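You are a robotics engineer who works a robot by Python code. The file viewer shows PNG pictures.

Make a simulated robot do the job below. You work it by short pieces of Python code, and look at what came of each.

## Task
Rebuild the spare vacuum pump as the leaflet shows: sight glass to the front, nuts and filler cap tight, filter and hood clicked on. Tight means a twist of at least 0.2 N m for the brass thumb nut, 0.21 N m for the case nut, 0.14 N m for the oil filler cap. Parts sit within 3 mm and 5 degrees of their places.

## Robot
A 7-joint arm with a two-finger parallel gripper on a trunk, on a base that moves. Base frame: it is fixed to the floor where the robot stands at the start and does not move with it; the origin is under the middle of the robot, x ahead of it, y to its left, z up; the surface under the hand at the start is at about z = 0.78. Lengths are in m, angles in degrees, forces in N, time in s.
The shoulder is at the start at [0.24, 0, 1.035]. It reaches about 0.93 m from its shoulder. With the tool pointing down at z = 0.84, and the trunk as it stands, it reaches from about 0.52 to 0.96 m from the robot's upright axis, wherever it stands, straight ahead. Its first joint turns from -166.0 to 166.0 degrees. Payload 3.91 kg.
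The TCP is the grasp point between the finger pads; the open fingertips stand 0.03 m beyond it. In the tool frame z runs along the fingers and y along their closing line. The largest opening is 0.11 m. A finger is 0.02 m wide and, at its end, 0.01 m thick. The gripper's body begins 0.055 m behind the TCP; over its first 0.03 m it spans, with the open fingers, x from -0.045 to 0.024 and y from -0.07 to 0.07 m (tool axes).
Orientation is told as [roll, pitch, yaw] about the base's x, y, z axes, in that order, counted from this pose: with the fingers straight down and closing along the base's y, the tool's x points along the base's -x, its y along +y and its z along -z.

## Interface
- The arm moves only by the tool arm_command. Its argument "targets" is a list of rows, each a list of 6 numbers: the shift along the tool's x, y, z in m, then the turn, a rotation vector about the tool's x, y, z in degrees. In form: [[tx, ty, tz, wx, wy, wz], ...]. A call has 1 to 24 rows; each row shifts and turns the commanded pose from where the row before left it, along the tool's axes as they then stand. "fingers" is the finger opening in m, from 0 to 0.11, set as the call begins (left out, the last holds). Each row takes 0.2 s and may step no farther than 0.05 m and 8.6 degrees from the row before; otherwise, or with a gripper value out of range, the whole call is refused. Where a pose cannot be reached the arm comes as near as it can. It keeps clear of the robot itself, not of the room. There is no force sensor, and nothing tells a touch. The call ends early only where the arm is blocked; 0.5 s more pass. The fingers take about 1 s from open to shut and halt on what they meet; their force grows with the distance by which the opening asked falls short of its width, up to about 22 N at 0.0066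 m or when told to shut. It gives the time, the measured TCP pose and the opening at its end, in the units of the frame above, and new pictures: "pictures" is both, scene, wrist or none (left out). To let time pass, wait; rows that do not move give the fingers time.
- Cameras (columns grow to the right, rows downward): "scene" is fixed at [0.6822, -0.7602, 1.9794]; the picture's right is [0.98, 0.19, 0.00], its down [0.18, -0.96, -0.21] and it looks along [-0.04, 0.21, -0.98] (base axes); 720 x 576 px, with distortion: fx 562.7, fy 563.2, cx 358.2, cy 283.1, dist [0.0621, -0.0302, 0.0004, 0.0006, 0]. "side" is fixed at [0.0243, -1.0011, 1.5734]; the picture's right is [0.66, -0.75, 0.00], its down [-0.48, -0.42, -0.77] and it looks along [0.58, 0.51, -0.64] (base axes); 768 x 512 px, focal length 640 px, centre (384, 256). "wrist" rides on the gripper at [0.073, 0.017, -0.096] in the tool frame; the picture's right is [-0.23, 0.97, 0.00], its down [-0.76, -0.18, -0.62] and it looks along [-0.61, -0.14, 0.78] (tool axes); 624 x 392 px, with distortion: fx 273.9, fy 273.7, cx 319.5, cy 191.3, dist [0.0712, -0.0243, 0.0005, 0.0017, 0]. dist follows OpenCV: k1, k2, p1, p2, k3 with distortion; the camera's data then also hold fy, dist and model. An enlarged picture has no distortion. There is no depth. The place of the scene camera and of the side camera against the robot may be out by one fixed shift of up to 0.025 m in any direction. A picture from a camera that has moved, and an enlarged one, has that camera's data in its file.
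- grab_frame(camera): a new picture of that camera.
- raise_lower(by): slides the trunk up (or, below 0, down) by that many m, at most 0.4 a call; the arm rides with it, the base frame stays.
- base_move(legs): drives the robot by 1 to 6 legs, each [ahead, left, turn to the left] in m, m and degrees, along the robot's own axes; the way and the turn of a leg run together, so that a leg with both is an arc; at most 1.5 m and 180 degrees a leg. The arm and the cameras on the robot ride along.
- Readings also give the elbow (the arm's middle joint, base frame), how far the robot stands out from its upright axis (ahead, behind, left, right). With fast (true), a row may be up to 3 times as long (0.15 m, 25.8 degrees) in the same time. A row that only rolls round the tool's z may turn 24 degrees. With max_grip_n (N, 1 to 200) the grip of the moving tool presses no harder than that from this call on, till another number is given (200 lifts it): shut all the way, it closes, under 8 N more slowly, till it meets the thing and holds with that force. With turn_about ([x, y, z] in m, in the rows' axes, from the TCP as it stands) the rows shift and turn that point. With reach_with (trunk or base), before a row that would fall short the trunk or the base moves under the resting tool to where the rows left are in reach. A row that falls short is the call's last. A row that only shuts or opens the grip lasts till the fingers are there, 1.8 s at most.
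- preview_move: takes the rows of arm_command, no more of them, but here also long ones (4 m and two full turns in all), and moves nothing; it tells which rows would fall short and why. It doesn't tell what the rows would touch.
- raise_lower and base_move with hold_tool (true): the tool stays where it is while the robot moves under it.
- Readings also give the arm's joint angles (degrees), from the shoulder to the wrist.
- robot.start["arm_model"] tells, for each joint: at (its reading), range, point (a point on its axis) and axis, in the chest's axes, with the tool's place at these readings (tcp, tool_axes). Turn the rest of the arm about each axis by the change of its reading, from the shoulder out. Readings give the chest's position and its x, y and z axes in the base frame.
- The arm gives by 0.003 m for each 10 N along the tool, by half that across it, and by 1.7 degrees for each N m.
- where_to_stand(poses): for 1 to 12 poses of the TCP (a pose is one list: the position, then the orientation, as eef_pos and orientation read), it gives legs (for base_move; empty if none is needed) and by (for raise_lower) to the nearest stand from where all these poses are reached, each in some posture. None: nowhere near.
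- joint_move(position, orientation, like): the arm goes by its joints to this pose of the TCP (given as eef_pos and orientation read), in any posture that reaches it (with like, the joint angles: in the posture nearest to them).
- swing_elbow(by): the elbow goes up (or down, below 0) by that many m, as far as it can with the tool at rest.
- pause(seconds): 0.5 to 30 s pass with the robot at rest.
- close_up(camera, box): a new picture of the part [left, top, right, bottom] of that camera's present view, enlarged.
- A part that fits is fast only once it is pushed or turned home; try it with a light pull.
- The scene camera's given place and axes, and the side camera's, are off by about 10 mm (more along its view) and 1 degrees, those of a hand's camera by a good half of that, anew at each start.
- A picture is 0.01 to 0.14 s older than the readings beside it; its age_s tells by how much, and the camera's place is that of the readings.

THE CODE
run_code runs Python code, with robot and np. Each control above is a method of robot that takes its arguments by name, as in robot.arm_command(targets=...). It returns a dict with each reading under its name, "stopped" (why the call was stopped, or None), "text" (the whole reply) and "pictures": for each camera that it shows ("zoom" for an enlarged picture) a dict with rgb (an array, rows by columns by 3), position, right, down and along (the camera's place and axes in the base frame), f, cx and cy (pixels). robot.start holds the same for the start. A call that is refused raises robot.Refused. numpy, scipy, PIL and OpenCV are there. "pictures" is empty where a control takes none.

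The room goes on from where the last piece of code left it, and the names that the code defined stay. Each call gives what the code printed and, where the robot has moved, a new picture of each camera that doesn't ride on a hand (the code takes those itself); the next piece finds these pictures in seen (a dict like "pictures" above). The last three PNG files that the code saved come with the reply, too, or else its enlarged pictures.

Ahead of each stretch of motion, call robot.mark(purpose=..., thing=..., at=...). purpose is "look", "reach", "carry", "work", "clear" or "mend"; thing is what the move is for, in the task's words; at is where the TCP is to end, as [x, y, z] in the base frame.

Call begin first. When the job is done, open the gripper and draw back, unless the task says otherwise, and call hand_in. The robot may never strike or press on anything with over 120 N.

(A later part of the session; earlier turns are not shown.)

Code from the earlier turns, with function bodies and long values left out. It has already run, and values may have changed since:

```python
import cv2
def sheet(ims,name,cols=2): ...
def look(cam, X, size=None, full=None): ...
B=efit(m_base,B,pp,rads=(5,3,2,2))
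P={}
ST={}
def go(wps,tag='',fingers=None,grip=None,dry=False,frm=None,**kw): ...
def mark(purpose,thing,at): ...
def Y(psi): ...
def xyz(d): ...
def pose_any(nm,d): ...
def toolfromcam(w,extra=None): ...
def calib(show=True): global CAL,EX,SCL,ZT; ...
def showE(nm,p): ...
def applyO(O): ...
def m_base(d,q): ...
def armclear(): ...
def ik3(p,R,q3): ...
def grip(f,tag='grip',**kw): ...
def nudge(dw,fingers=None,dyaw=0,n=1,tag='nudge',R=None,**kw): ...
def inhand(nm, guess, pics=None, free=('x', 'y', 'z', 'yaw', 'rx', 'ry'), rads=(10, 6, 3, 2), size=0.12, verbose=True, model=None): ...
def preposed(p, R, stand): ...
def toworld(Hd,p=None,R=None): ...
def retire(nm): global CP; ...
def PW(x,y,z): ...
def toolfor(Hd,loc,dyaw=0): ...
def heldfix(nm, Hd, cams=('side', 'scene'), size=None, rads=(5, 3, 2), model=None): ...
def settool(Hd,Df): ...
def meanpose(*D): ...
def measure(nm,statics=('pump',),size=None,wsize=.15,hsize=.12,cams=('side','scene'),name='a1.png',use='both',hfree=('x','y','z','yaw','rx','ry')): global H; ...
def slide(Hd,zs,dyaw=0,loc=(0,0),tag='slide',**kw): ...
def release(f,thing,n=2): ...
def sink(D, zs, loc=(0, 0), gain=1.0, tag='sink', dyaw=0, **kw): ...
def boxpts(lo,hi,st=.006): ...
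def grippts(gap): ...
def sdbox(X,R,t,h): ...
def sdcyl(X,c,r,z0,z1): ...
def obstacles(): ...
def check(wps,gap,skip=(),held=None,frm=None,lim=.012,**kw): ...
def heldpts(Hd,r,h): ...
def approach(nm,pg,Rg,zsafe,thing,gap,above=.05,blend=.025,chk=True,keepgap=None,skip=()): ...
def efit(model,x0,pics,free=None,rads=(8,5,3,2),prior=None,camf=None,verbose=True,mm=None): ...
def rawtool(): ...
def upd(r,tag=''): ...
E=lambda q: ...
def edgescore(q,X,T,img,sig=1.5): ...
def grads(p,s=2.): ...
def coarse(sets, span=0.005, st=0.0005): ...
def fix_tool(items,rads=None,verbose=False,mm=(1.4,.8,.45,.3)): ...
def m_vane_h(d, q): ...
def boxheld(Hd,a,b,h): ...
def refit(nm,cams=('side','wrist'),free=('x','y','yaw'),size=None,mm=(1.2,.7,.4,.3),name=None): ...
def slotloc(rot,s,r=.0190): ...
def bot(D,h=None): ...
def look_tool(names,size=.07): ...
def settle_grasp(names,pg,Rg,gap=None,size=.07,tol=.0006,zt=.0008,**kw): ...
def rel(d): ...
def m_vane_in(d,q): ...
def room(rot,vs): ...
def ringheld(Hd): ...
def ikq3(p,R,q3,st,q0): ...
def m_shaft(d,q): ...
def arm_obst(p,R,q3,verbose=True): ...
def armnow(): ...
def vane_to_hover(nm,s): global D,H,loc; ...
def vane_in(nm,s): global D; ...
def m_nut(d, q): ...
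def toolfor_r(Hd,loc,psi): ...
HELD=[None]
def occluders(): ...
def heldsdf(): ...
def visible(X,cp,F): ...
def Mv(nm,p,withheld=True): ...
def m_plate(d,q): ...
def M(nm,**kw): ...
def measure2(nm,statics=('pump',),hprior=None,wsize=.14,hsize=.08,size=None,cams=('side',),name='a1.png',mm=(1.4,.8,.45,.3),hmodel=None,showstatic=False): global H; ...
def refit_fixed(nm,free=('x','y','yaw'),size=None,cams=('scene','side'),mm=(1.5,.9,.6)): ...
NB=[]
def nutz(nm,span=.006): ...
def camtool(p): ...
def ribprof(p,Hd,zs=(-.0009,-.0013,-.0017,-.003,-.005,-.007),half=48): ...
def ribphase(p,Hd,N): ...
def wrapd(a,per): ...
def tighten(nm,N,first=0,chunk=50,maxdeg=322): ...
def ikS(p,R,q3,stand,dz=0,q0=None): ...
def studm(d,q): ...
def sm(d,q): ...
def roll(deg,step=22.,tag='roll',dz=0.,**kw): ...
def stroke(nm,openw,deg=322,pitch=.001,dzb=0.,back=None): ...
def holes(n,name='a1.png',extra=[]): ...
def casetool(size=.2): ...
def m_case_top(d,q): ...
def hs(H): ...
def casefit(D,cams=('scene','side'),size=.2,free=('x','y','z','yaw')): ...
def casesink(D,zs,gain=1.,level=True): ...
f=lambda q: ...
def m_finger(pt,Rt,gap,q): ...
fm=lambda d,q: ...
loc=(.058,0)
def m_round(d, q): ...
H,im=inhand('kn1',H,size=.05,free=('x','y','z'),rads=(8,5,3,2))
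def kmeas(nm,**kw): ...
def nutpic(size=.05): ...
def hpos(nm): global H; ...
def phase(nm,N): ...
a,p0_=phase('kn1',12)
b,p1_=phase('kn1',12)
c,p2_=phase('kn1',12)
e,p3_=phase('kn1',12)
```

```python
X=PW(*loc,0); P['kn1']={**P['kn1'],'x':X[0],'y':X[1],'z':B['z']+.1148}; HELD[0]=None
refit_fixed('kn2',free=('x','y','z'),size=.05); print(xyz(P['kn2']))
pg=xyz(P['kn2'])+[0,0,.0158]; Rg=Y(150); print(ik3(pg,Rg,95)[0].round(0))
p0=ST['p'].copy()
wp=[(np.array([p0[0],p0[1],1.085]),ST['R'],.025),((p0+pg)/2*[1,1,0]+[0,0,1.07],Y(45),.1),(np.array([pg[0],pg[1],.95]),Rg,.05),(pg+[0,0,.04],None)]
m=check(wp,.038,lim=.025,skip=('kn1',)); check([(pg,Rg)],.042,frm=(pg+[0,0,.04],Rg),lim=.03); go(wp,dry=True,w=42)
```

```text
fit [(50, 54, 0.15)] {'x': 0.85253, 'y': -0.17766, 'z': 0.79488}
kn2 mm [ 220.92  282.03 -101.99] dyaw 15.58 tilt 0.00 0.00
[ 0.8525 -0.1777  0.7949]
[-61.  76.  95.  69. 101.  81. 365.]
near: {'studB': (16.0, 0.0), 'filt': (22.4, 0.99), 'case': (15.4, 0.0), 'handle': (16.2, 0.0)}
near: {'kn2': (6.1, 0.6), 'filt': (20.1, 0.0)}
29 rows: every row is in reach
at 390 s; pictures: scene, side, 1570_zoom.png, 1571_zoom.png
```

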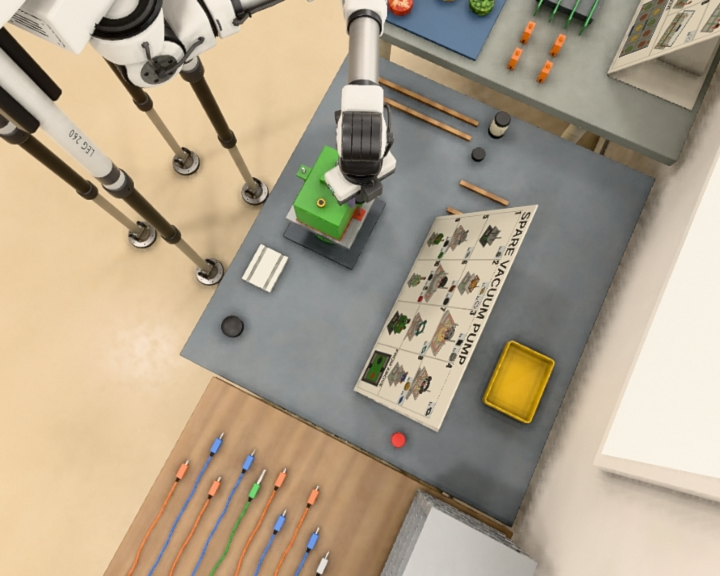

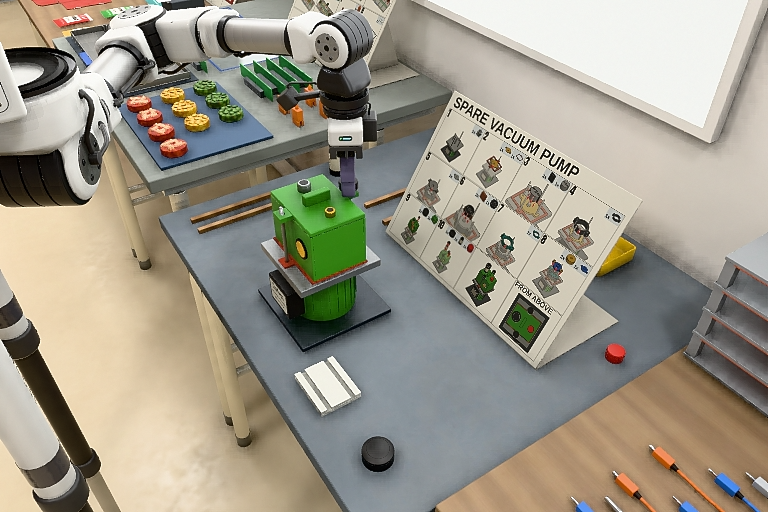

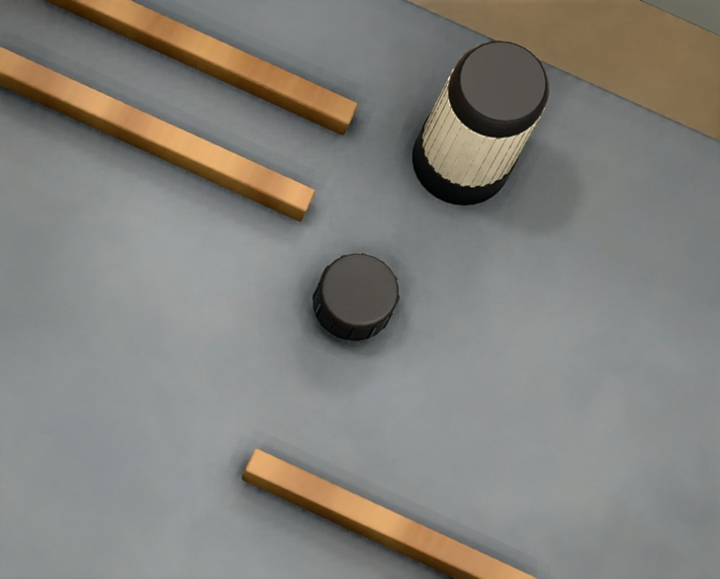

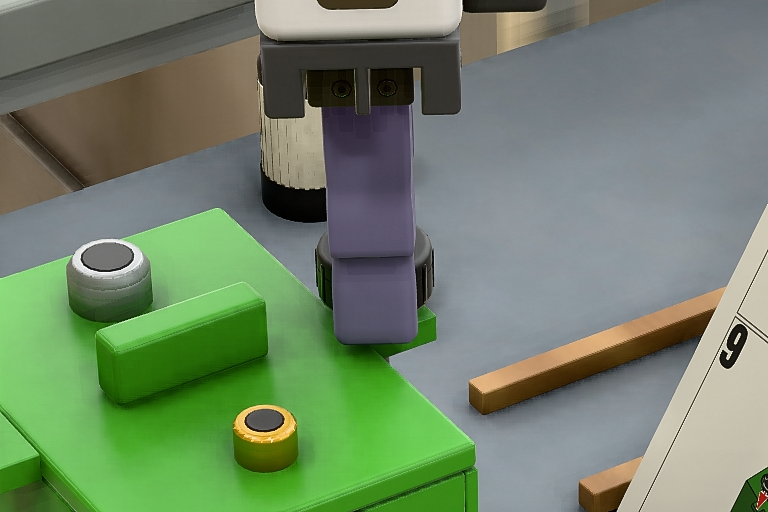

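```python
P['kn2']['z']=.7977; refit_fixed('kn2',free=('x','y'),size=.05,cams=('scene',))
pg=xyz(P['kn2'])+[0,0,.0158]; release(.039,'case nut'); p0=ST['p'].copy()
wp=[(np.array([p0[0],p0[1],1.085]),ST['R'],.025),((p0+pg)/2*[1,1,0]+[0,0,1.07],Y(45),.1),(np.array([pg[0],pg[1],.95]),Rg,.05),(pg+[0,0,.04],None)]
mark('reach','case nut',pg); go(wp,'to kn2',w=42); armnow()
ims=look_tool(['kn2'],.06); sheet(ims+[ST['w']['rgb']],'a1.png',2); hs(rel(P['kn2']))
```

```text
fit [(49, 54, 0.2)] {'x': 0.85219, 'y': -0.17912}
kn2 mm [220.98 280.53 -99.18] dyaw 15.58 tilt 0.00 0.00
t=391.1 p=[0.6193, -0.4052, 1.0285] uv=[ 0.706 -0.222  1.028] o=[-0.3, -0.3, -47.4] gap=0.0387 q=[-59.7, 89.2, 79.3, 124.5, 84.5, 98.9, 146.7] elbow=[0.526 0.086 1.172] stop=None
29 rows
t=397.8 p=[0.8508, -0.1792, 0.8548] uv=[0.868 0.058 0.855] o=[-0.5, 0.0, 150.0] gap=0.0388 q=[-61.0, 86.6, 102.5, 71.8, 89.8, 77.0, 3.2] elbow=[0.515 0.088 1.143] stop=None
arm axis now near: {}
fit [(47, 54, 0.38)] {'cx': 0.00111, 'cy': -0.00224, 'cz': -0.00061, 'rz_': -0.04}
tool [ 0.8527 -0.1791  0.8564] rpy [ -0.48   0.02 150.05] minus reading [ 1.5 -1.   0.5]
{'x': 0.47, 'y': 0.78, 'z': -58.7, 'yaw': -150.05, 'rx': 0.48, 'ry': -0.02}
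at 398 s; pictures: scene, side, a1.png
```

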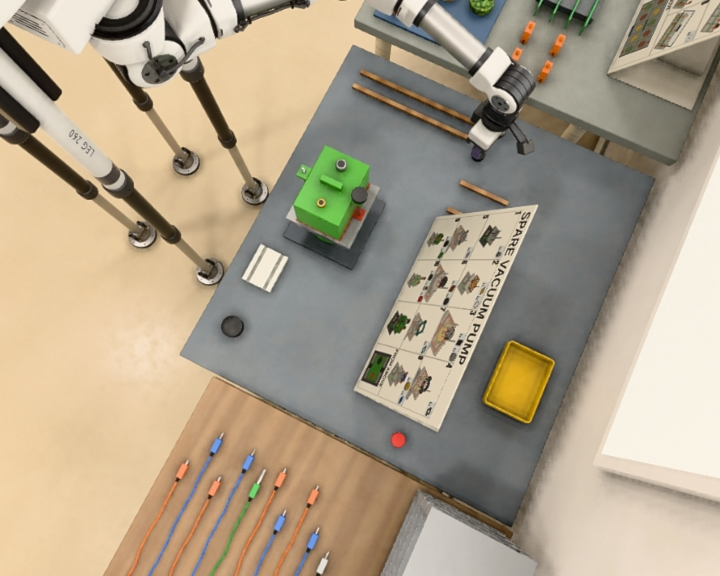

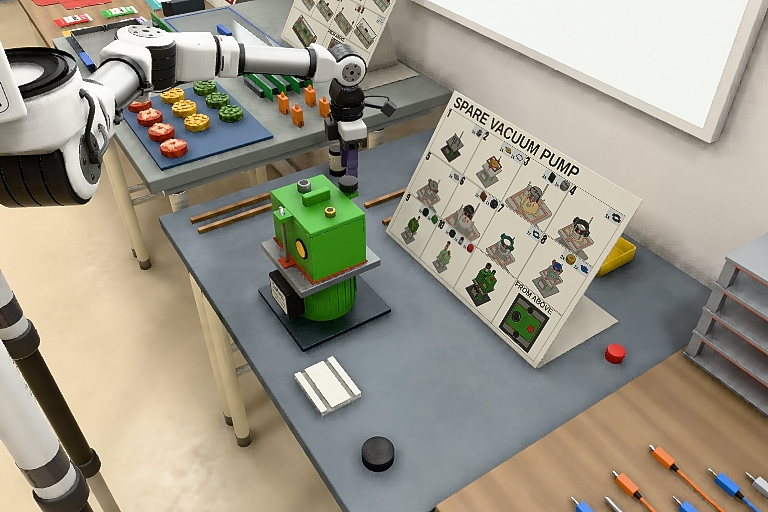

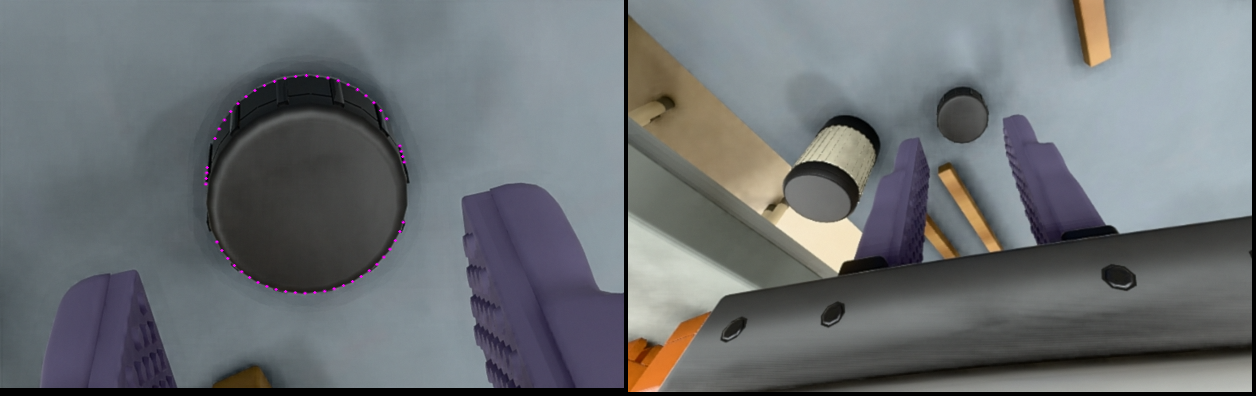

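```python
FW=[(look('wrist',xyz(P['filt'])-[0,0,.03],.1),ST['ex'].copy())]
ims=settle_grasp(['kn2'],pg,Rg,size=.055,tol=.0009,zt=.0012); hs(rel(P['kn2']))
FW.append((look('wrist',xyz(P['filt'])-[0,0,.03],.1),ST['ex'].copy()))
grip(0.0); HELD[0]='kn2'
H,im=inhand('kn2',{**P['kn2'],'x':0,'y':0,'z':-.0158,'yaw':0},size=.05,free=('x','y','z')); hs(H); sheet(im+[FW[0][0]['rgb'],FW[1][0]['rgb']],'a1.png',3)
```

```text
4 rows
t=398.9 p=[0.8505, -0.178, 0.8128] uv=[0.867 0.059 0.813] o=[0.2, 0.0, 150.1] gap=0.0388 q=[-60.0, 83.0, 104.4, 68.7, 91.2, 74.1, 4.6] elbow=[0.52  0.084 1.118] stop=None
fit [(50, 54, 0.26)] {'cx': 0.00118, 'cy': -0.0021, 'cz': 0.00079, 'rz_': -0.02}
tool [ 0.8516 -0.1779  0.8139] rpy [  0.21   0.03 150.13] minus reading [ 1.1 -1.   1. ]
error in tool axes [1.14 0.71 0.39]
{'x': -1.13, 'y': 0.65, 'z': -16.19, 'yaw': -150.13, 'rx': -0.21, 'ry': -0.03}
t=399.9 p=[0.8505, -0.1781, 0.8129] uv=[0.867 0.059 0.813] o=[0.1, 0.0, 150.1] gap=0.029 q=[-60.0, 83.0, 104.4, 68.7, 91.2, 74.1, 4.6] elbow=[0.52  0.084 1.118] stop=None
fit [(46, 54, 0.28)] {'x': -0.00095, 'y': -5e-05, 'z': -0.01587}
{'x': -0.95, 'y': -0.05, 'z': -15.87, 'yaw': 0.0, 'rx': 0.0, 'ry': 0.0}
at 400 s; pictures: scene, side, a1.png
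```

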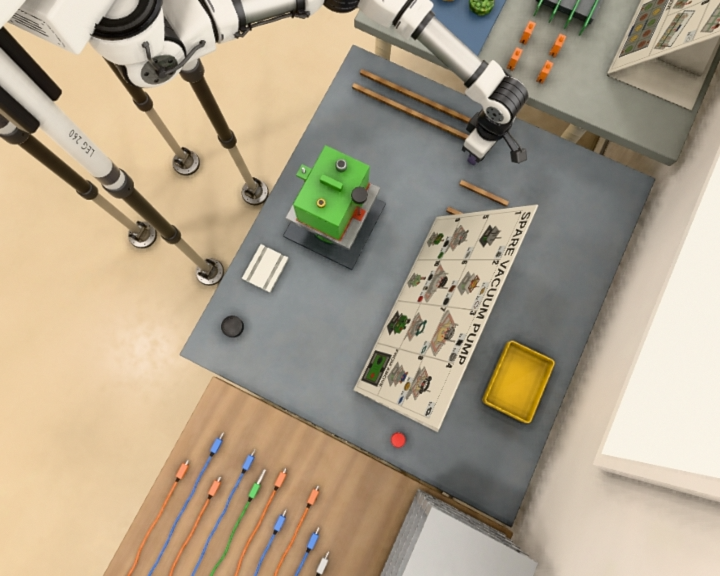

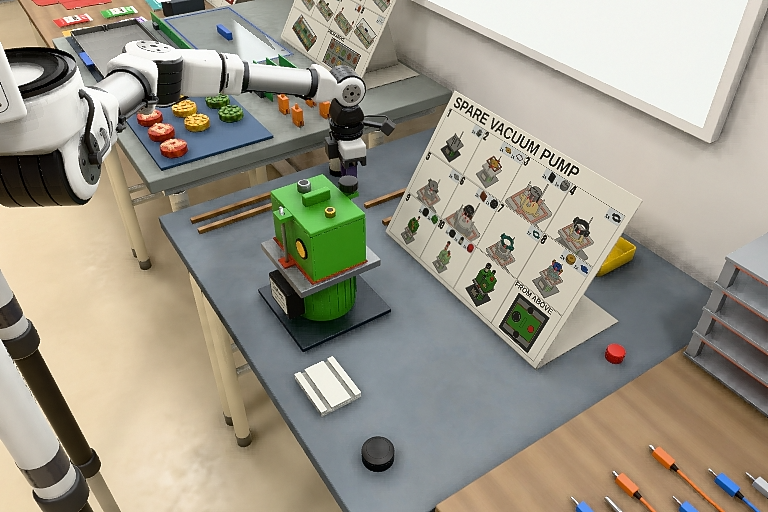

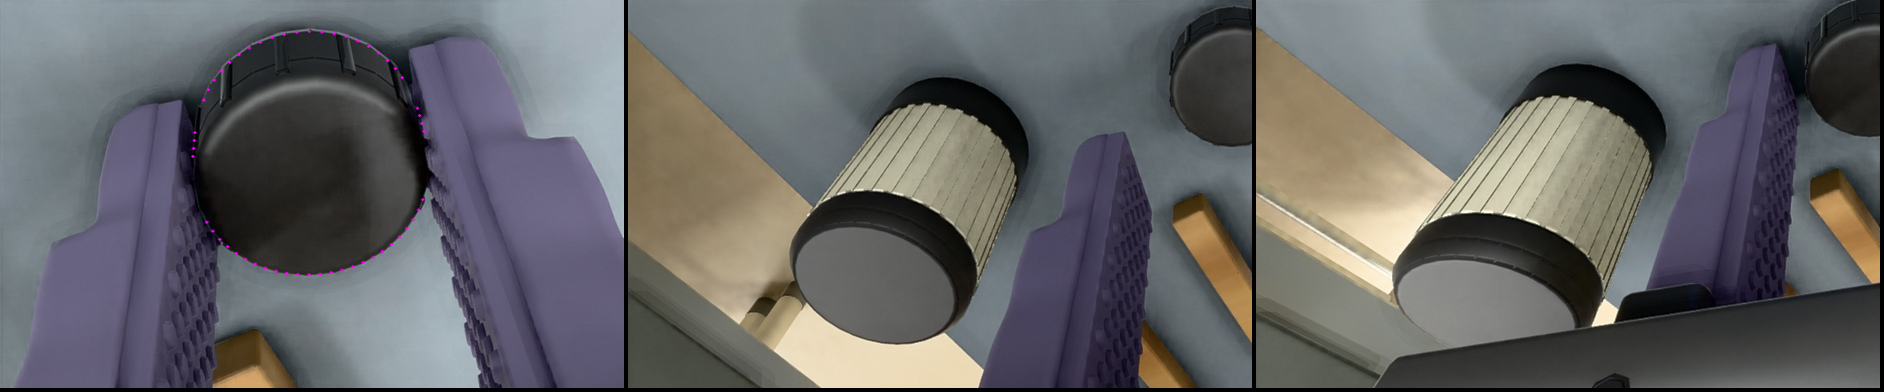

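```python
loc=(-.058,0)
pt,Rt=toolfor_r(H,(*loc,.1325),0); q,_=ik3(pt,Rt,84); psi=q[6]+157; print(q.round(0),psi)
pt,Rt=toolfor_r(H,(*loc,.1325),psi); p0=ST['p'].copy()
wp=[(p0+[0,0,.07],None,.02),(np.array([p0[0],p0[1],1.06]),Y(170),.12),(pt+[0,0,.035],Rt,.025),(pt,None)]
m=check(wp,.029,held=heldpts(H,.015,.019),lim=.025,skip=('kn2',))
if m>3:
    retire('kn2'); P['kn2']={**P['kn2'],'x':0.,'y':2.,'z':0.}
    mark('carry','case nut',toolfor_r(H,(*loc,.119),psi)[0]); r=go(wp,'carry kn2',w=42,vend=.05,dend=.01)
    if r: HELD[0]='kn2'; D=kmeas('kn2',showstatic=True)
```

```text
[-77. 132.  84. 144.  58.  60. 104.] 260.7054487805185
near: {'studF': (15.1, 0.98), 'case': (22.6, 0.98), 'handle': (12.2, 0.98), 'held-studF': (13.0, 0.98), 'held-case': (17.8, 0.98), 'held-handle': (21.8, 0.98)}
20 rows
t=404.3 p=[0.5072, -0.3745, 1.0447] uv=[ 0.59  -0.223  1.045] o=[0.0, -0.3, -99.4] gap=0.029 q=[-73.5, 111.0, 79.0, 144.2, 68.8, 79.0, -167.0] elbow=[0.444 0.102 1.307] stop=None
tool [ 0.5074 -0.375   1.0459] rpy [  0.03  -0.22 -99.34] minus reading [ 1.  -0.2  0.6]
fit [(78, 125, 0.39), (46, 50, 0.38), (24, 41, 0.42)] {'cx': 0.00176, 'cy': 0.00026, 'cz': 0.00026, 'rz_': -0.02, 'x': -0.00124, 'y': -3e-05, 'z': -0.0154}
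held: mm [-58.84   0.56 134.05] dyaw -83.75 tilt -0.22 0.01
at 404 s; pictures: scene, side, a1.png
```

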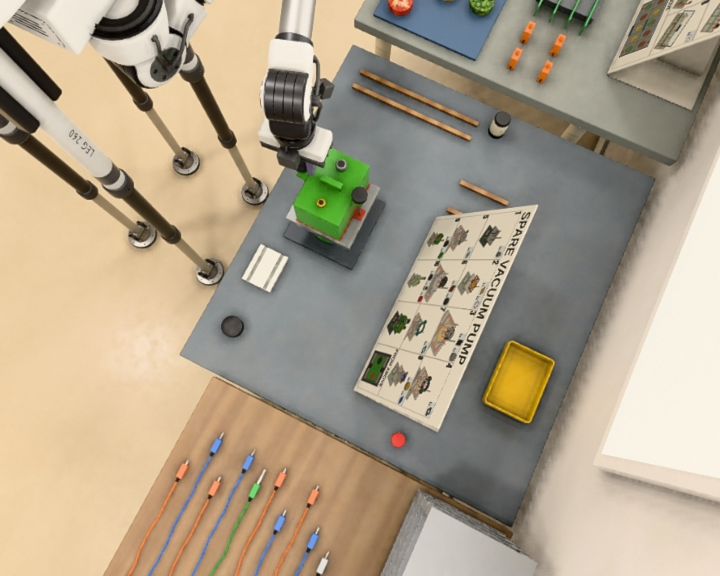

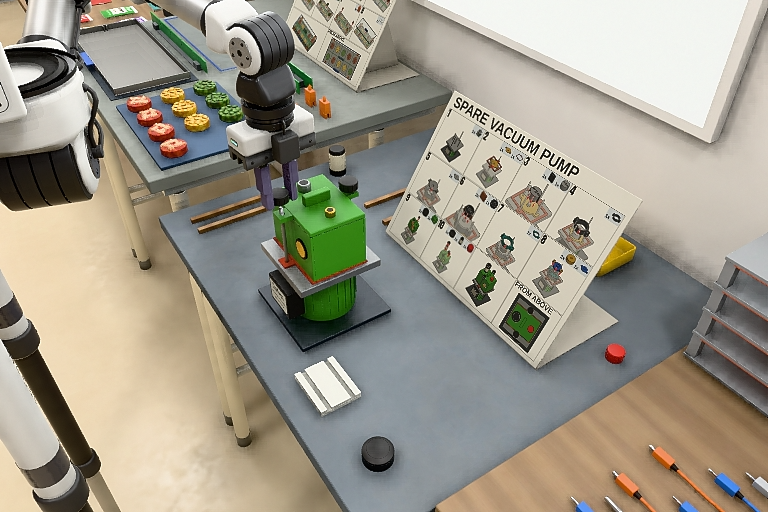

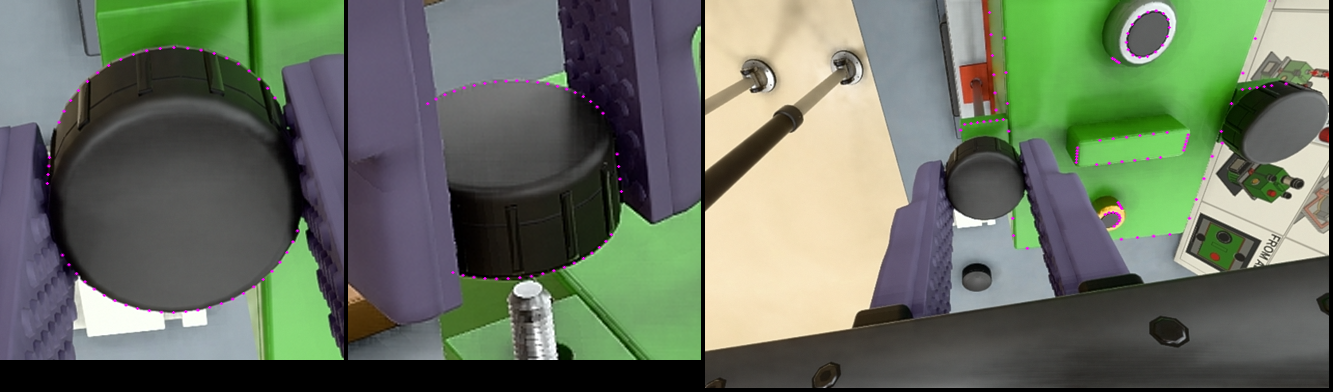

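```python
c,_=casefit(P['case']); P['case']=c; HELD[0]='kn2'
D=kmeas('kn2'); sink(D,[.1315,.129],loc=loc,gain=.8,dyaw=-7); D=kmeas('kn2')
```

```text
fit [(118, 157, 0.45), (144, 175, 0.47)] {'x': 0.56477, 'y': -0.39094, 'z': 0.99274, 'yaw': -15.53}
fixed cams: mm [ 1.   -0.7  95.86] dyaw 0.05 tilt 0.00 0.00
tool [ 0.5075 -0.375   1.0461] rpy [  0.03  -0.22 -99.36] minus reading [ 1.1 -0.3  0.8]
fit [(84, 125, 0.43), (45, 50, 0.38), (23, 41, 0.31)] {'cx': 0.00197, 'cy': 0.00023, 'cz': 0.00034, 'rz_': -0.1, 'x': -0.00118, 'y': -6e-05, 'z': -0.01549}
held: mm [-58.75   0.54 134.05] dyaw -83.83 tilt -0.22 0.01
t=404.9 p=[0.5087, -0.3738, 1.0403] uv=[ 0.591 -0.222  1.04 ] o=[0.0, -0.2, -106.2] gap=0.029 q=[-73.1, 109.9, 79.8, 144.3, 70.2, 79.5, -160.5] elbow=[0.444 0.101 1.299] stop=None
tool [ 0.509  -0.3747  1.0411] rpy [  -0.01   -0.14 -106.26] minus reading [ 1.1 -0.5  0.7]
fit [(77, 134, 0.5), (46, 50, 0.31), (34, 45, 0.43)] {'cx': 0.0017, 'cy': 0.00016, 'cz': 0.00062, 'rz_': 0.01, 'x': -0.00112, 'y': -9e-05, 'z': -0.01559}
held: mm [-57.2    1.1  128.73] dyaw 89.30 tilt -0.13 0.05
at 405 s; pictures: scene, side, a1.png
```

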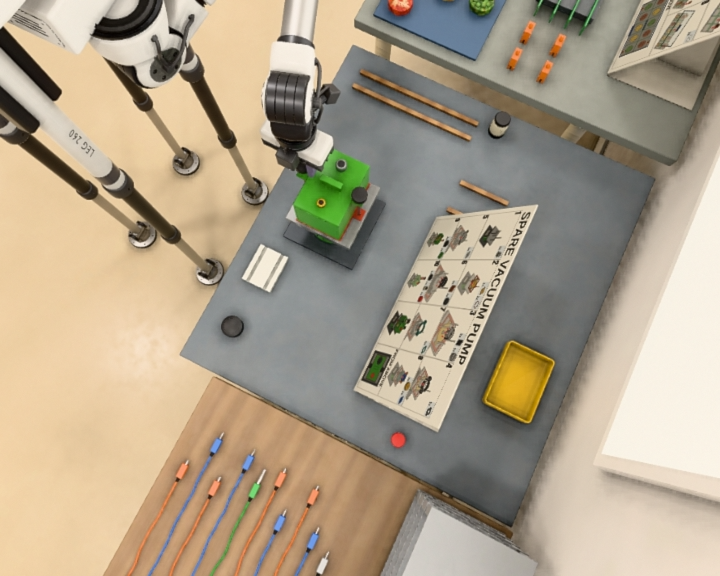

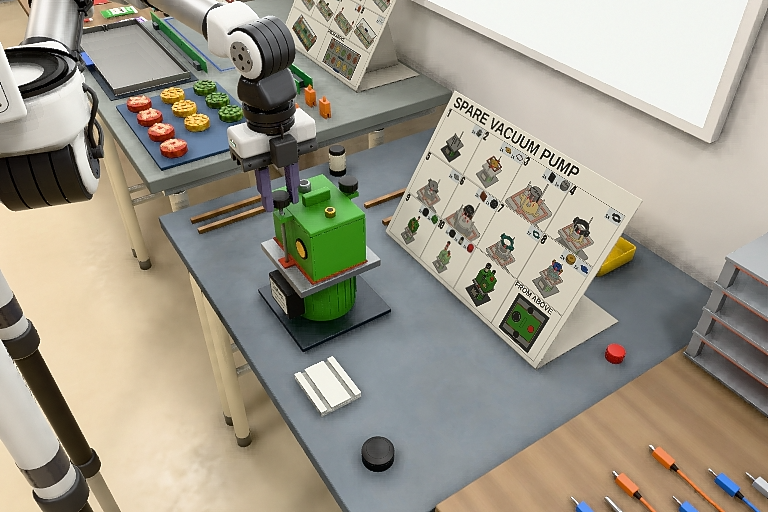

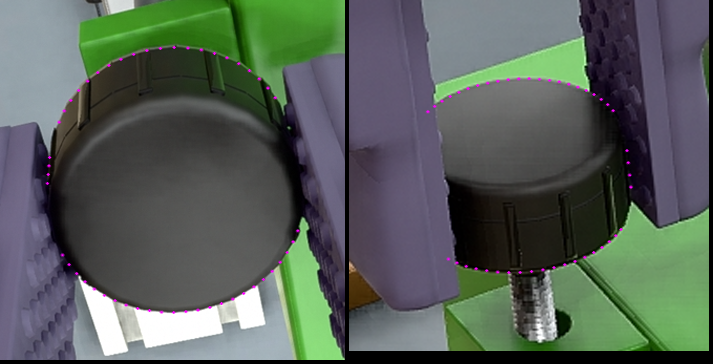

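```python
sink(D,[.1283,.127],loc=loc,gain=.8); D=kmeas('kn2')
if np.linalg.norm((xyz(D)-PW(*loc,0))[:2])<.0008:
    sink(D,[.1245,.122,.120,.1183],loc=loc,gain=.5); D=kmeas('kn2'); hs(H)
```

```text
t=405.6 p=[0.5078, -0.3751, 1.0379] uv=[ 0.59  -0.224  1.038] o=[0.0, -0.2, -106.2] gap=0.029 q=[-72.7, 109.9, 80.3, 144.3, 70.6, 79.2, -160.8] elbow=[0.444 0.105 1.297] stop=None
tool [ 0.5091 -0.3761  1.0387] rpy [   0.01   -0.15 -106.2 ] minus reading [ 1.2 -0.9  0.7]
fit [(77, 138, 0.39), (45, 50, 0.35), (42, 46, 0.32)] {'cx': 0.00108, 'cy': -0.00051, 'cz': 0.00089, 'rz_': 0.01, 'x': -0.00119, 'y': -7e-05, 'z': -0.01548}
held: mm [-56.75  -0.   126.62] dyaw 89.39 tilt -0.14 0.03
at 406 s; pictures: scene, side, a1.png
```

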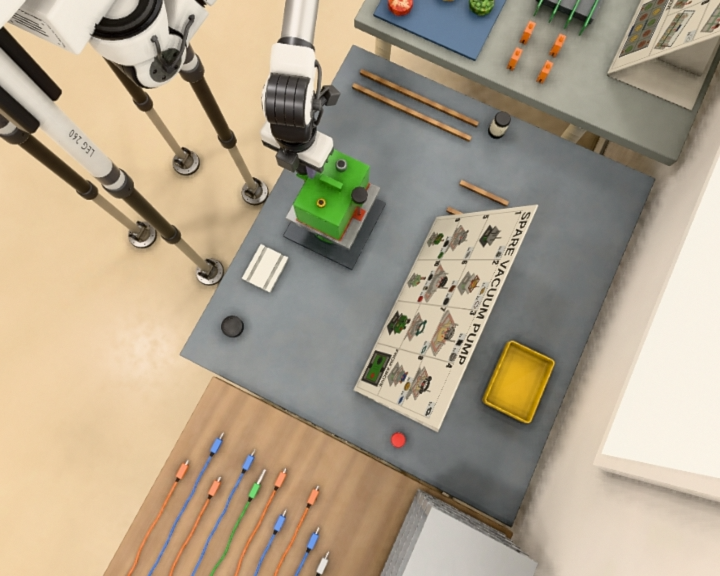

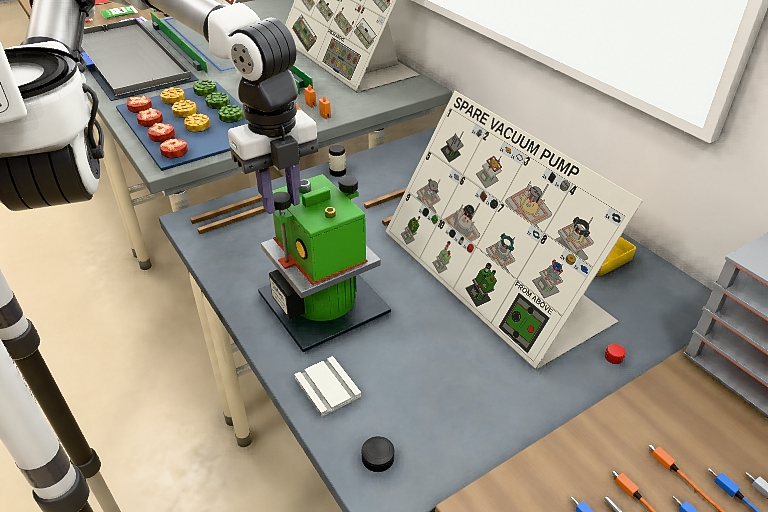

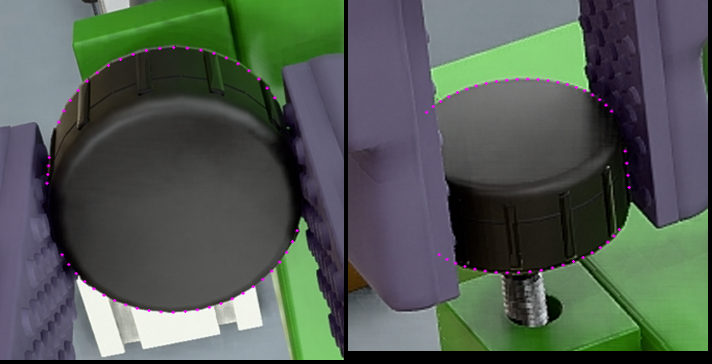

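```python
sink(D,[.1262,.1245,.122,.120,.1183],loc=loc,gain=.85); D=kmeas('kn2'); hs(H)
```

```text
t=406.8 p=[0.5071, -0.3761, 1.0317] uv=[ 0.59  -0.225  1.032] o=[0.1, -0.1, -106.2] gap=0.0291 q=[-72.4, 109.7, 81.7, 144.8, 71.9, 78.5, -161.4] elbow=[0.446 0.101 1.296] stop=None
tool [ 0.5079 -0.3758  1.0308] rpy [   0.04   -0.06 -106.29] minus reading [ 1.   0.4 -0. ]
fit [(80, 131, 0.43), (46, 50, 0.33), (39, 44, 0.14)] {'cx': 0.00125, 'cy': 0.00075, 'cz': 0.00123, 'rz_': -0.16, 'x': -0.00128, 'y': -3e-05, 'z': -0.01551}
held: mm [-58.05   0.13 118.8 ] dyaw 89.24 tilt -0.07 -0.02
{'x': -1.28, 'y': -0.03, 'z': -15.51, 'yaw': 0.0, 'rx': 0.0, 'ry': 0.0}
at 407 s; pictures: scene, side, a1.png
```

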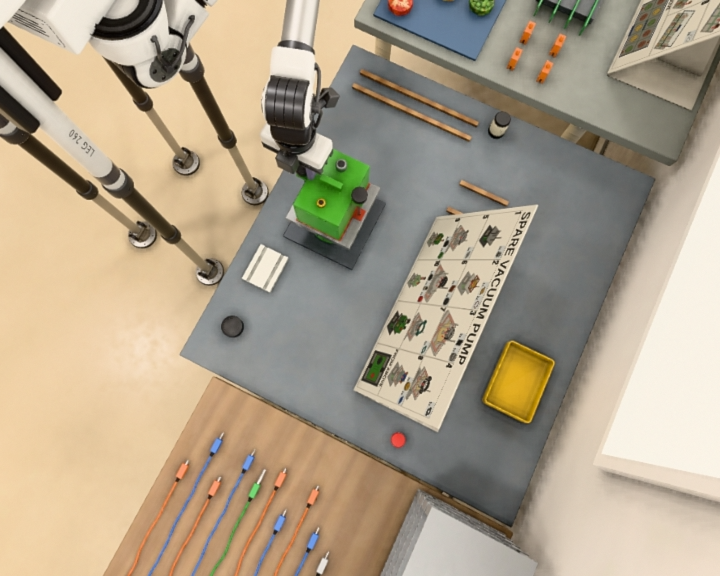

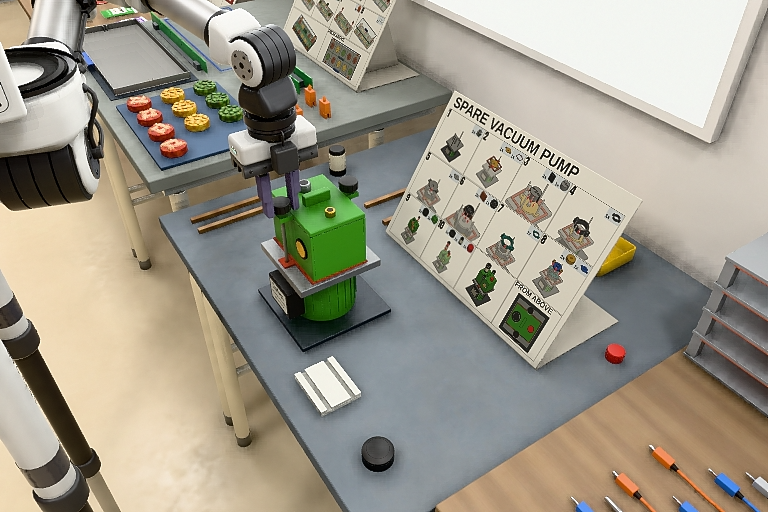

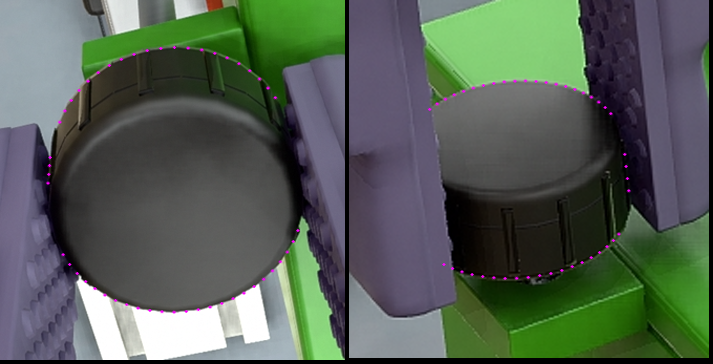

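```python
rows=[[0,0,.002/15,0,0,322/15]]*15
pv=robot.preview_move(targets=rows)['text']; print(pv)
if 'every row' in pv:
    mark('work','case nut',ST['p']-[0,0,.004])
    a=nutpic(); r=upd(robot.arm_command(targets=rows,turn_about=[.0012,0,0]),'roll')
    b=nutpic(); d,c=nutz('kn2'); sheet([a,b,c],'a1.png',4); hpos('kn2')
```

```text
every row is in reach
t=410.2 p=[0.5084, -0.3753, 1.0302] uv=[ 0.591 -0.224  1.03 ] o=[0.0, -0.1, -68.1] gap=0.029 q=[-67.9, 87.6, 75.4, 144.8, 79.4, 100.2, 155.0] elbow=[0.478 0.113 1.165] stop=None
nut top 117.92 n 26
{'x': -1.22, 'y': -0.05, 'z': -15.59, 'yaw': 0.0, 'rx': 0.0, 'ry': 0.0}
at 410 s; pictures: scene, side, a1.png
```

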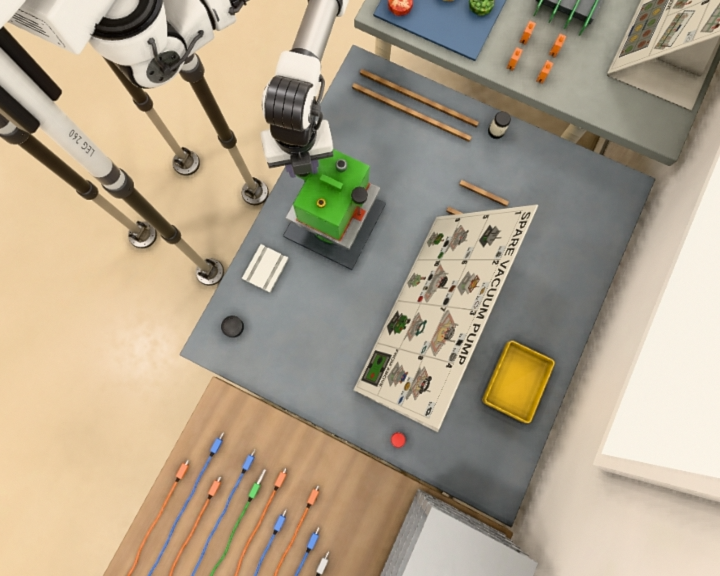

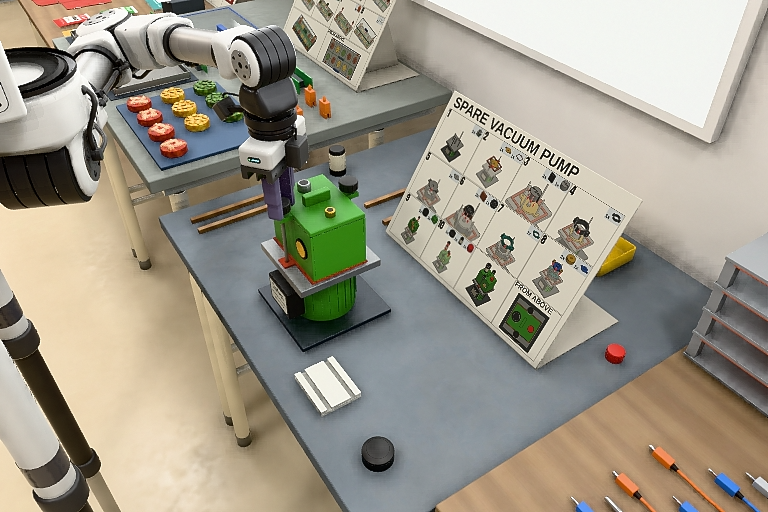

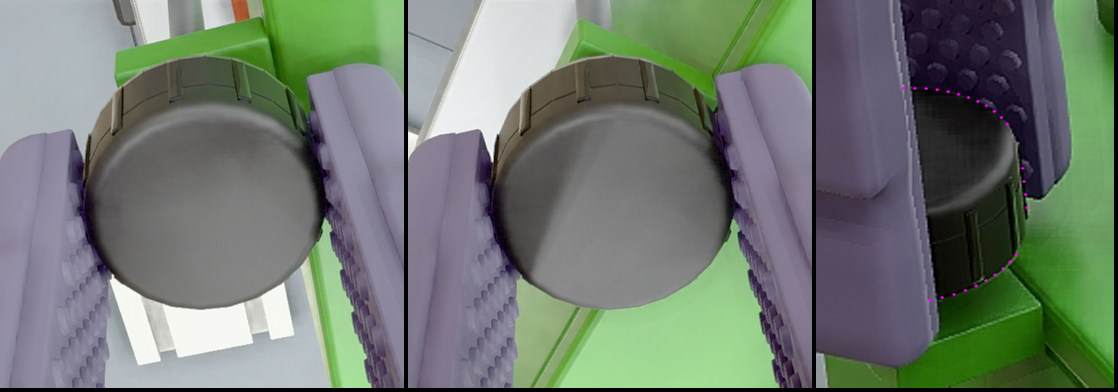

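```python
d=stroke('kn2',.039,deg=322,pitch=.0005); hpos('kn2'); print([round(ribphase(p,H,12)[0],1) for p in NB[-2:]])
if abs(d['z']-B['z']-.117)<.0006 and abs(H['x'])<.0025:
    d=stroke('kn2',.039,deg=322,pitch=.0003); hpos('kn2'); print([round(ribphase(p,H,12)[0],1) for p in NB[-2:]])
```

```text
t=414.3 p=[0.5069, -0.3765, 1.0272] uv=[ 0.59  -0.225  1.027] o=[0.1, -0.1, -106.2] gap=0.0392 q=[-72.2, 110.2, 82.1, 144.8, 72.0, 78.0, -161.5] elbow=[0.448 0.099 1.297] stop=None
t=415.0 p=[0.5065, -0.3762, 1.0271] uv=[ 0.589 -0.225  1.027] o=[0.0, -0.1, -106.2] gap=0.0289 q=[-72.2, 110.2, 82.1, 144.8, 71.9, 78.0, -161.5] elbow=[0.448 0.099 1.297] stop=None
t=418.9 p=[0.5074, -0.3753, 1.0264] uv=[ 0.59  -0.224  1.026] o=[0.1, 0.1, -68.3] gap=0.0287 q=[-68.0, 88.0, 76.0, 144.9, 79.7, 99.7, 155.2] elbow=[0.48  0.114 1.167] stop=None
nut top 117.05 n 24
{'x': -1.37, 'y': -0.09, 'z': -13.8, 'yaw': 0.0, 'rx': 0.0, 'ry': 0.0}
[np.float64(-13.5), np.float64(-12.7)]
t=423.6 p=[0.5084, -0.3768, 1.0291] uv=[ 0.591 -0.225  1.029] o=[0.2, 0.0, -106.4] gap=0.039 q=[-72.4, 111.5, 82.6, 144.8, 71.6, 76.7, -160.9] elbow=[0.447 0.1   1.307] stop=None
t=424.3 p=[0.507, -0.3757, 1.03] uv=[ 0.59  -0.224  1.03 ] o=[0.1, 0.1, -106.4] gap=0.0289 q=[-72.4, 111.5, 82.6, 144.8, 71.5, 76.7, -160.8] elbow=[0.447 0.102 1.306] stop=None
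t=427.7 p=[0.5084, -0.3751, 1.0278] uv=[ 0.591 -0.224  1.028] o=[0.0, -0.1, -68.3] gap=0.0288 q=[-68.2, 88.9, 76.2, 144.8, 79.3, 98.8, 155.4] elbow=[0.481 0.115 1.173] stop=None
nut top 116.25 n 25
{'x': -1.23, 'y': -0.06, 'z': -15.8, 'yaw': 0.0, 'rx': 0.0, 'ry': 0.0}
[np.float64(-4.6), np.float64(-4.6)]
at 428 s; pictures: scene, side, a1.png
```

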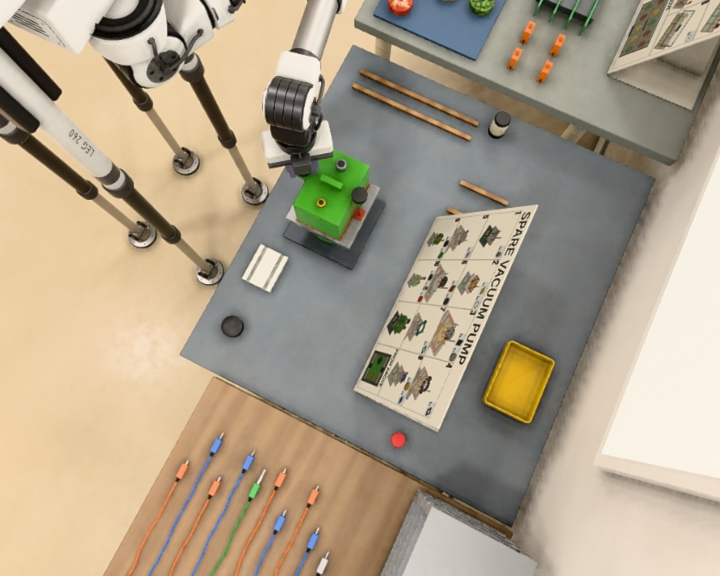

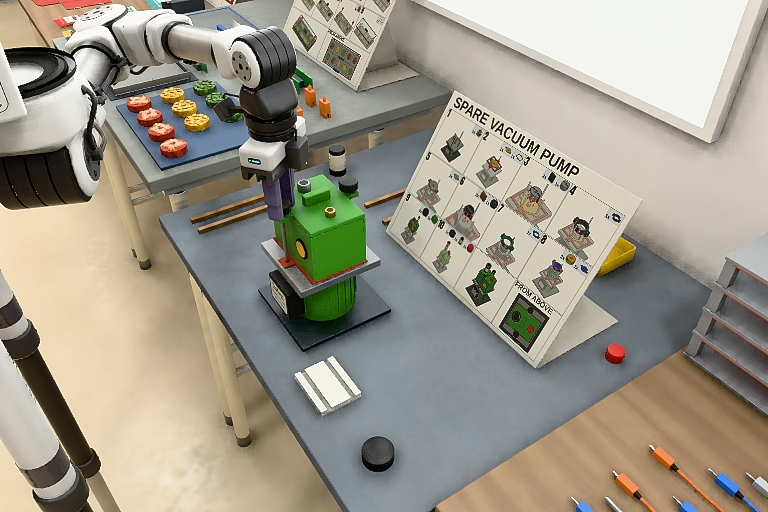

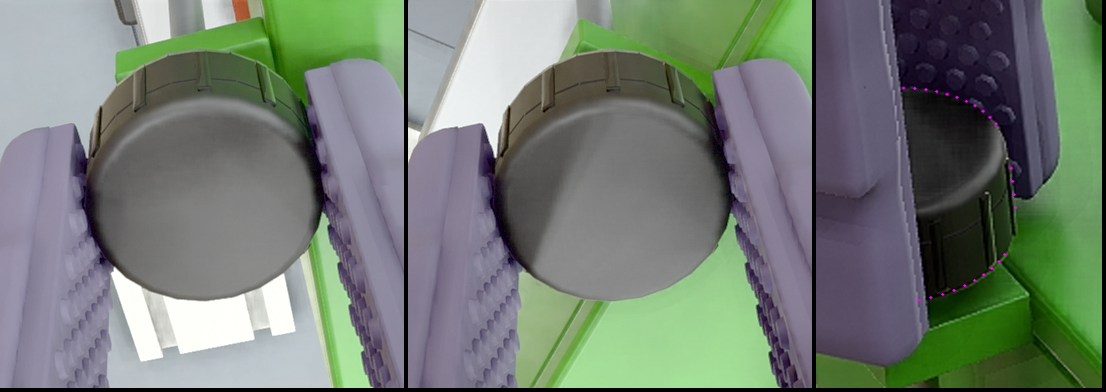

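```python
d=stroke('kn2',.039,deg=322,pitch=.0005,dzb=.0005); hpos('kn2'); print([round(ribphase(p,H,12)[0],1) for p in NB[-2:]])
robot.arm_command(targets=[[0]*6],fingers=.039); roll(-322,step=23.5,tag='back'); grip(0.0)
a,p0_=phase('kn2',12); roll(270); b,p1_=phase('kn2',12); roll(20,step=11); c,p2_=phase('kn2',12)
print(wrapd(p1_-p0_,30),wrapd(p2_-p1_,30)); d,e=nutz('kn2'); sheet([a,b,c,e],'a1.png',4)
```

```text
t=431.8 p=[0.5064, -0.3762, 1.0288] uv=[ 0.589 -0.225  1.029] o=[0.1, 0.0, -106.1] gap=0.0389 q=[-72.7, 112.2, 82.8, 144.9, 71.4, 75.8, -160.9] elbow=[0.443 0.098 1.309] stop=None
t=432.5 p=[0.506, -0.3761, 1.0288] uv=[ 0.589 -0.225  1.029] o=[0.0, -0.1, -106.5] gap=0.0291 q=[-72.6, 112.1, 82.8, 144.9, 71.3, 75.9, -160.4] elbow=[0.443 0.098 1.31 ] stop=None
t=436.0 p=[0.507, -0.3756, 1.0268] uv=[ 0.59  -0.224  1.027] o=[0.2, -0.1, -68.4] gap=0.0291 q=[-68.3, 89.1, 76.4, 144.8, 79.4, 98.5, 155.6] elbow=[0.477 0.111 1.174] stop=None
nut top 115.27 n 26
{'x': -1.23, 'y': -0.08, 'z': -15.58, 'yaw': 0.0, 'rx': 0.0, 'ry': 0.0}
[np.float64(3.7), np.float64(3.3)]
t=440.2 p=[0.5075, -0.3766, 1.0292] uv=[ 0.59  -0.225  1.029] o=[0.0, 0.0, -106.5] gap=0.0393 q=[-72.0, 109.1, 82.0, 144.9, 72.6, 78.8, -161.6] elbow=[0.451 0.104 1.294] stop=None
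t=440.9 p=[0.507, -0.3764, 1.0291] uv=[ 0.59  -0.225  1.029] o=[-0.1, 0.0, -106.5] gap=0.0294 q=[-72.0, 109.1, 82.1, 144.9, 72.5, 78.8, -161.5] elbow=[0.45  0.101 1.294] stop=None
   rib phase 11.6 q 0.53 in hand [ -1.6  -0.1 -16.9]
t=444.0 p=[0.507, -0.3741, 1.0285] uv=[ 0.589 -0.223  1.028] o=[0.3, 0.3, -15.9] gap=0.0292 q=[-68.9, 92.2, 77.3, 144.7, 78.0, 95.9, 103.6] elbow=[0.472 0.114 1.194] stop=None
   rib phase 7.2 q 0.57 in hand [  1.1   0.1 -16.9]
t=444.7 p=[0.5088, -0.3749, 1.0286] uv=[ 0.591 -0.223  1.029] o=[0.1, 0.0, -35.5] gap=0.0292 q=[-68.7, 90.4, 76.6, 144.8, 78.9, 97.4, 123.1] elbow=[0.474 0.114 1.181] stop=None
   rib phase -3.4 q 0.53 in hand [ -0.6  -0.1 -17.1]
-4.427193463066192 -10.562620244506924
nut top 114.85 n 24
at 445 s; pictures: scene, side, a1.png
```

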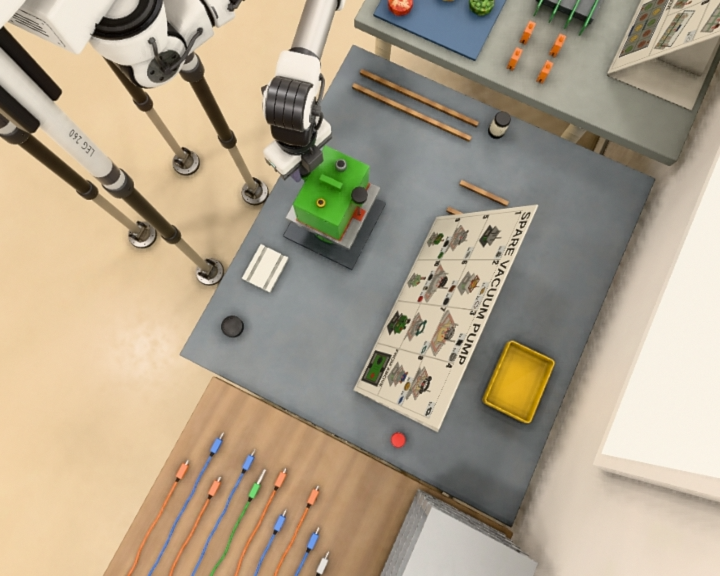

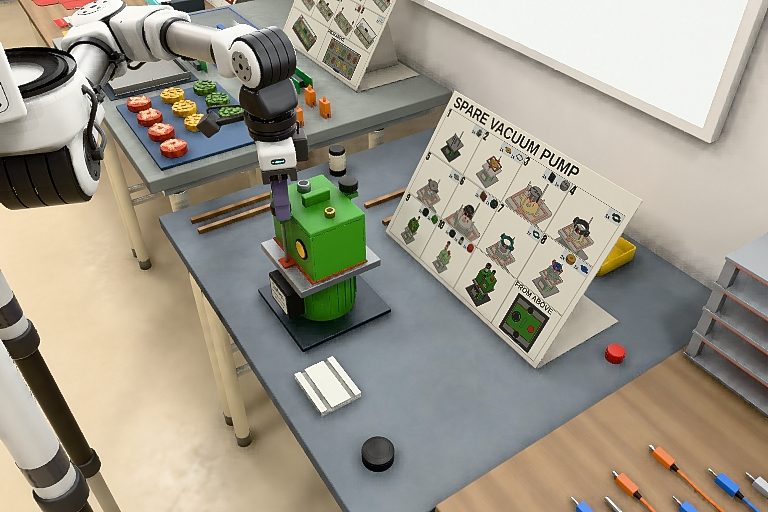

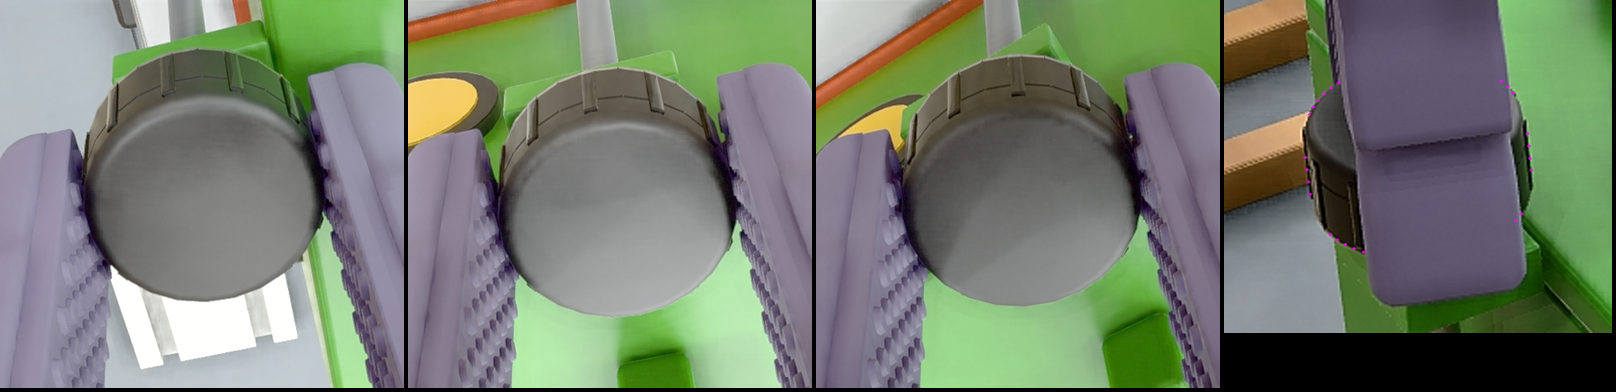

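```python
X=PW(*loc,0); P['kn2']={**P['kn2'],'x':X[0],'y':X[1],'z':B['z']+.1148}; HELD[0]=None
for k in ('filt','hood','red'): print(k,{a:round(float(b),4) for a,b in P[k].items()})
PF={k:[look(c,xyz(P[k])-[0,0,P[k]['h']/2],.05) for c in ('scene','side')] for k in ('filt','hood','red')}
def crop(p,w=330,fx=1.4):
    h0,w0=p['rgb'].shape[:2]; a=p['rgb'][h0//2-w//2:h0//2+w//2,w0//2-w//2:w0//2+w//2]; return cv2.resize((255*(a/255.)**.7).astype(np.uint8),None,fx=fx,fy=fx,interpolation=cv2.INTER_CUBIC)
sheet([crop(p) for k in PF for p in PF[k]]+[crop(look('side',PW(0,.04,.103))),crop(look('side',PW(0,-.042,.1)))],'a1.png',4)
```

```text
filt {'x': 0.8847, 'y': -0.1108, 'z': 0.8391, 'yaw': 0.0, 'R': 0.0178, 'h': 0.0604}
hood {'x': 0.3978, 'y': -0.6643, 'z': 0.7964, 'yaw': 0.0, 'R': 0.0224, 'h': 0.0167}
red {'x': 0.7825, 'y': -0.8254, 'z': 0.7964, 'yaw': 0.0, 'R': 0.0143, 'h': 0.0175, 'ch': 0.0015}
at 445 s; pictures: a1.png
```

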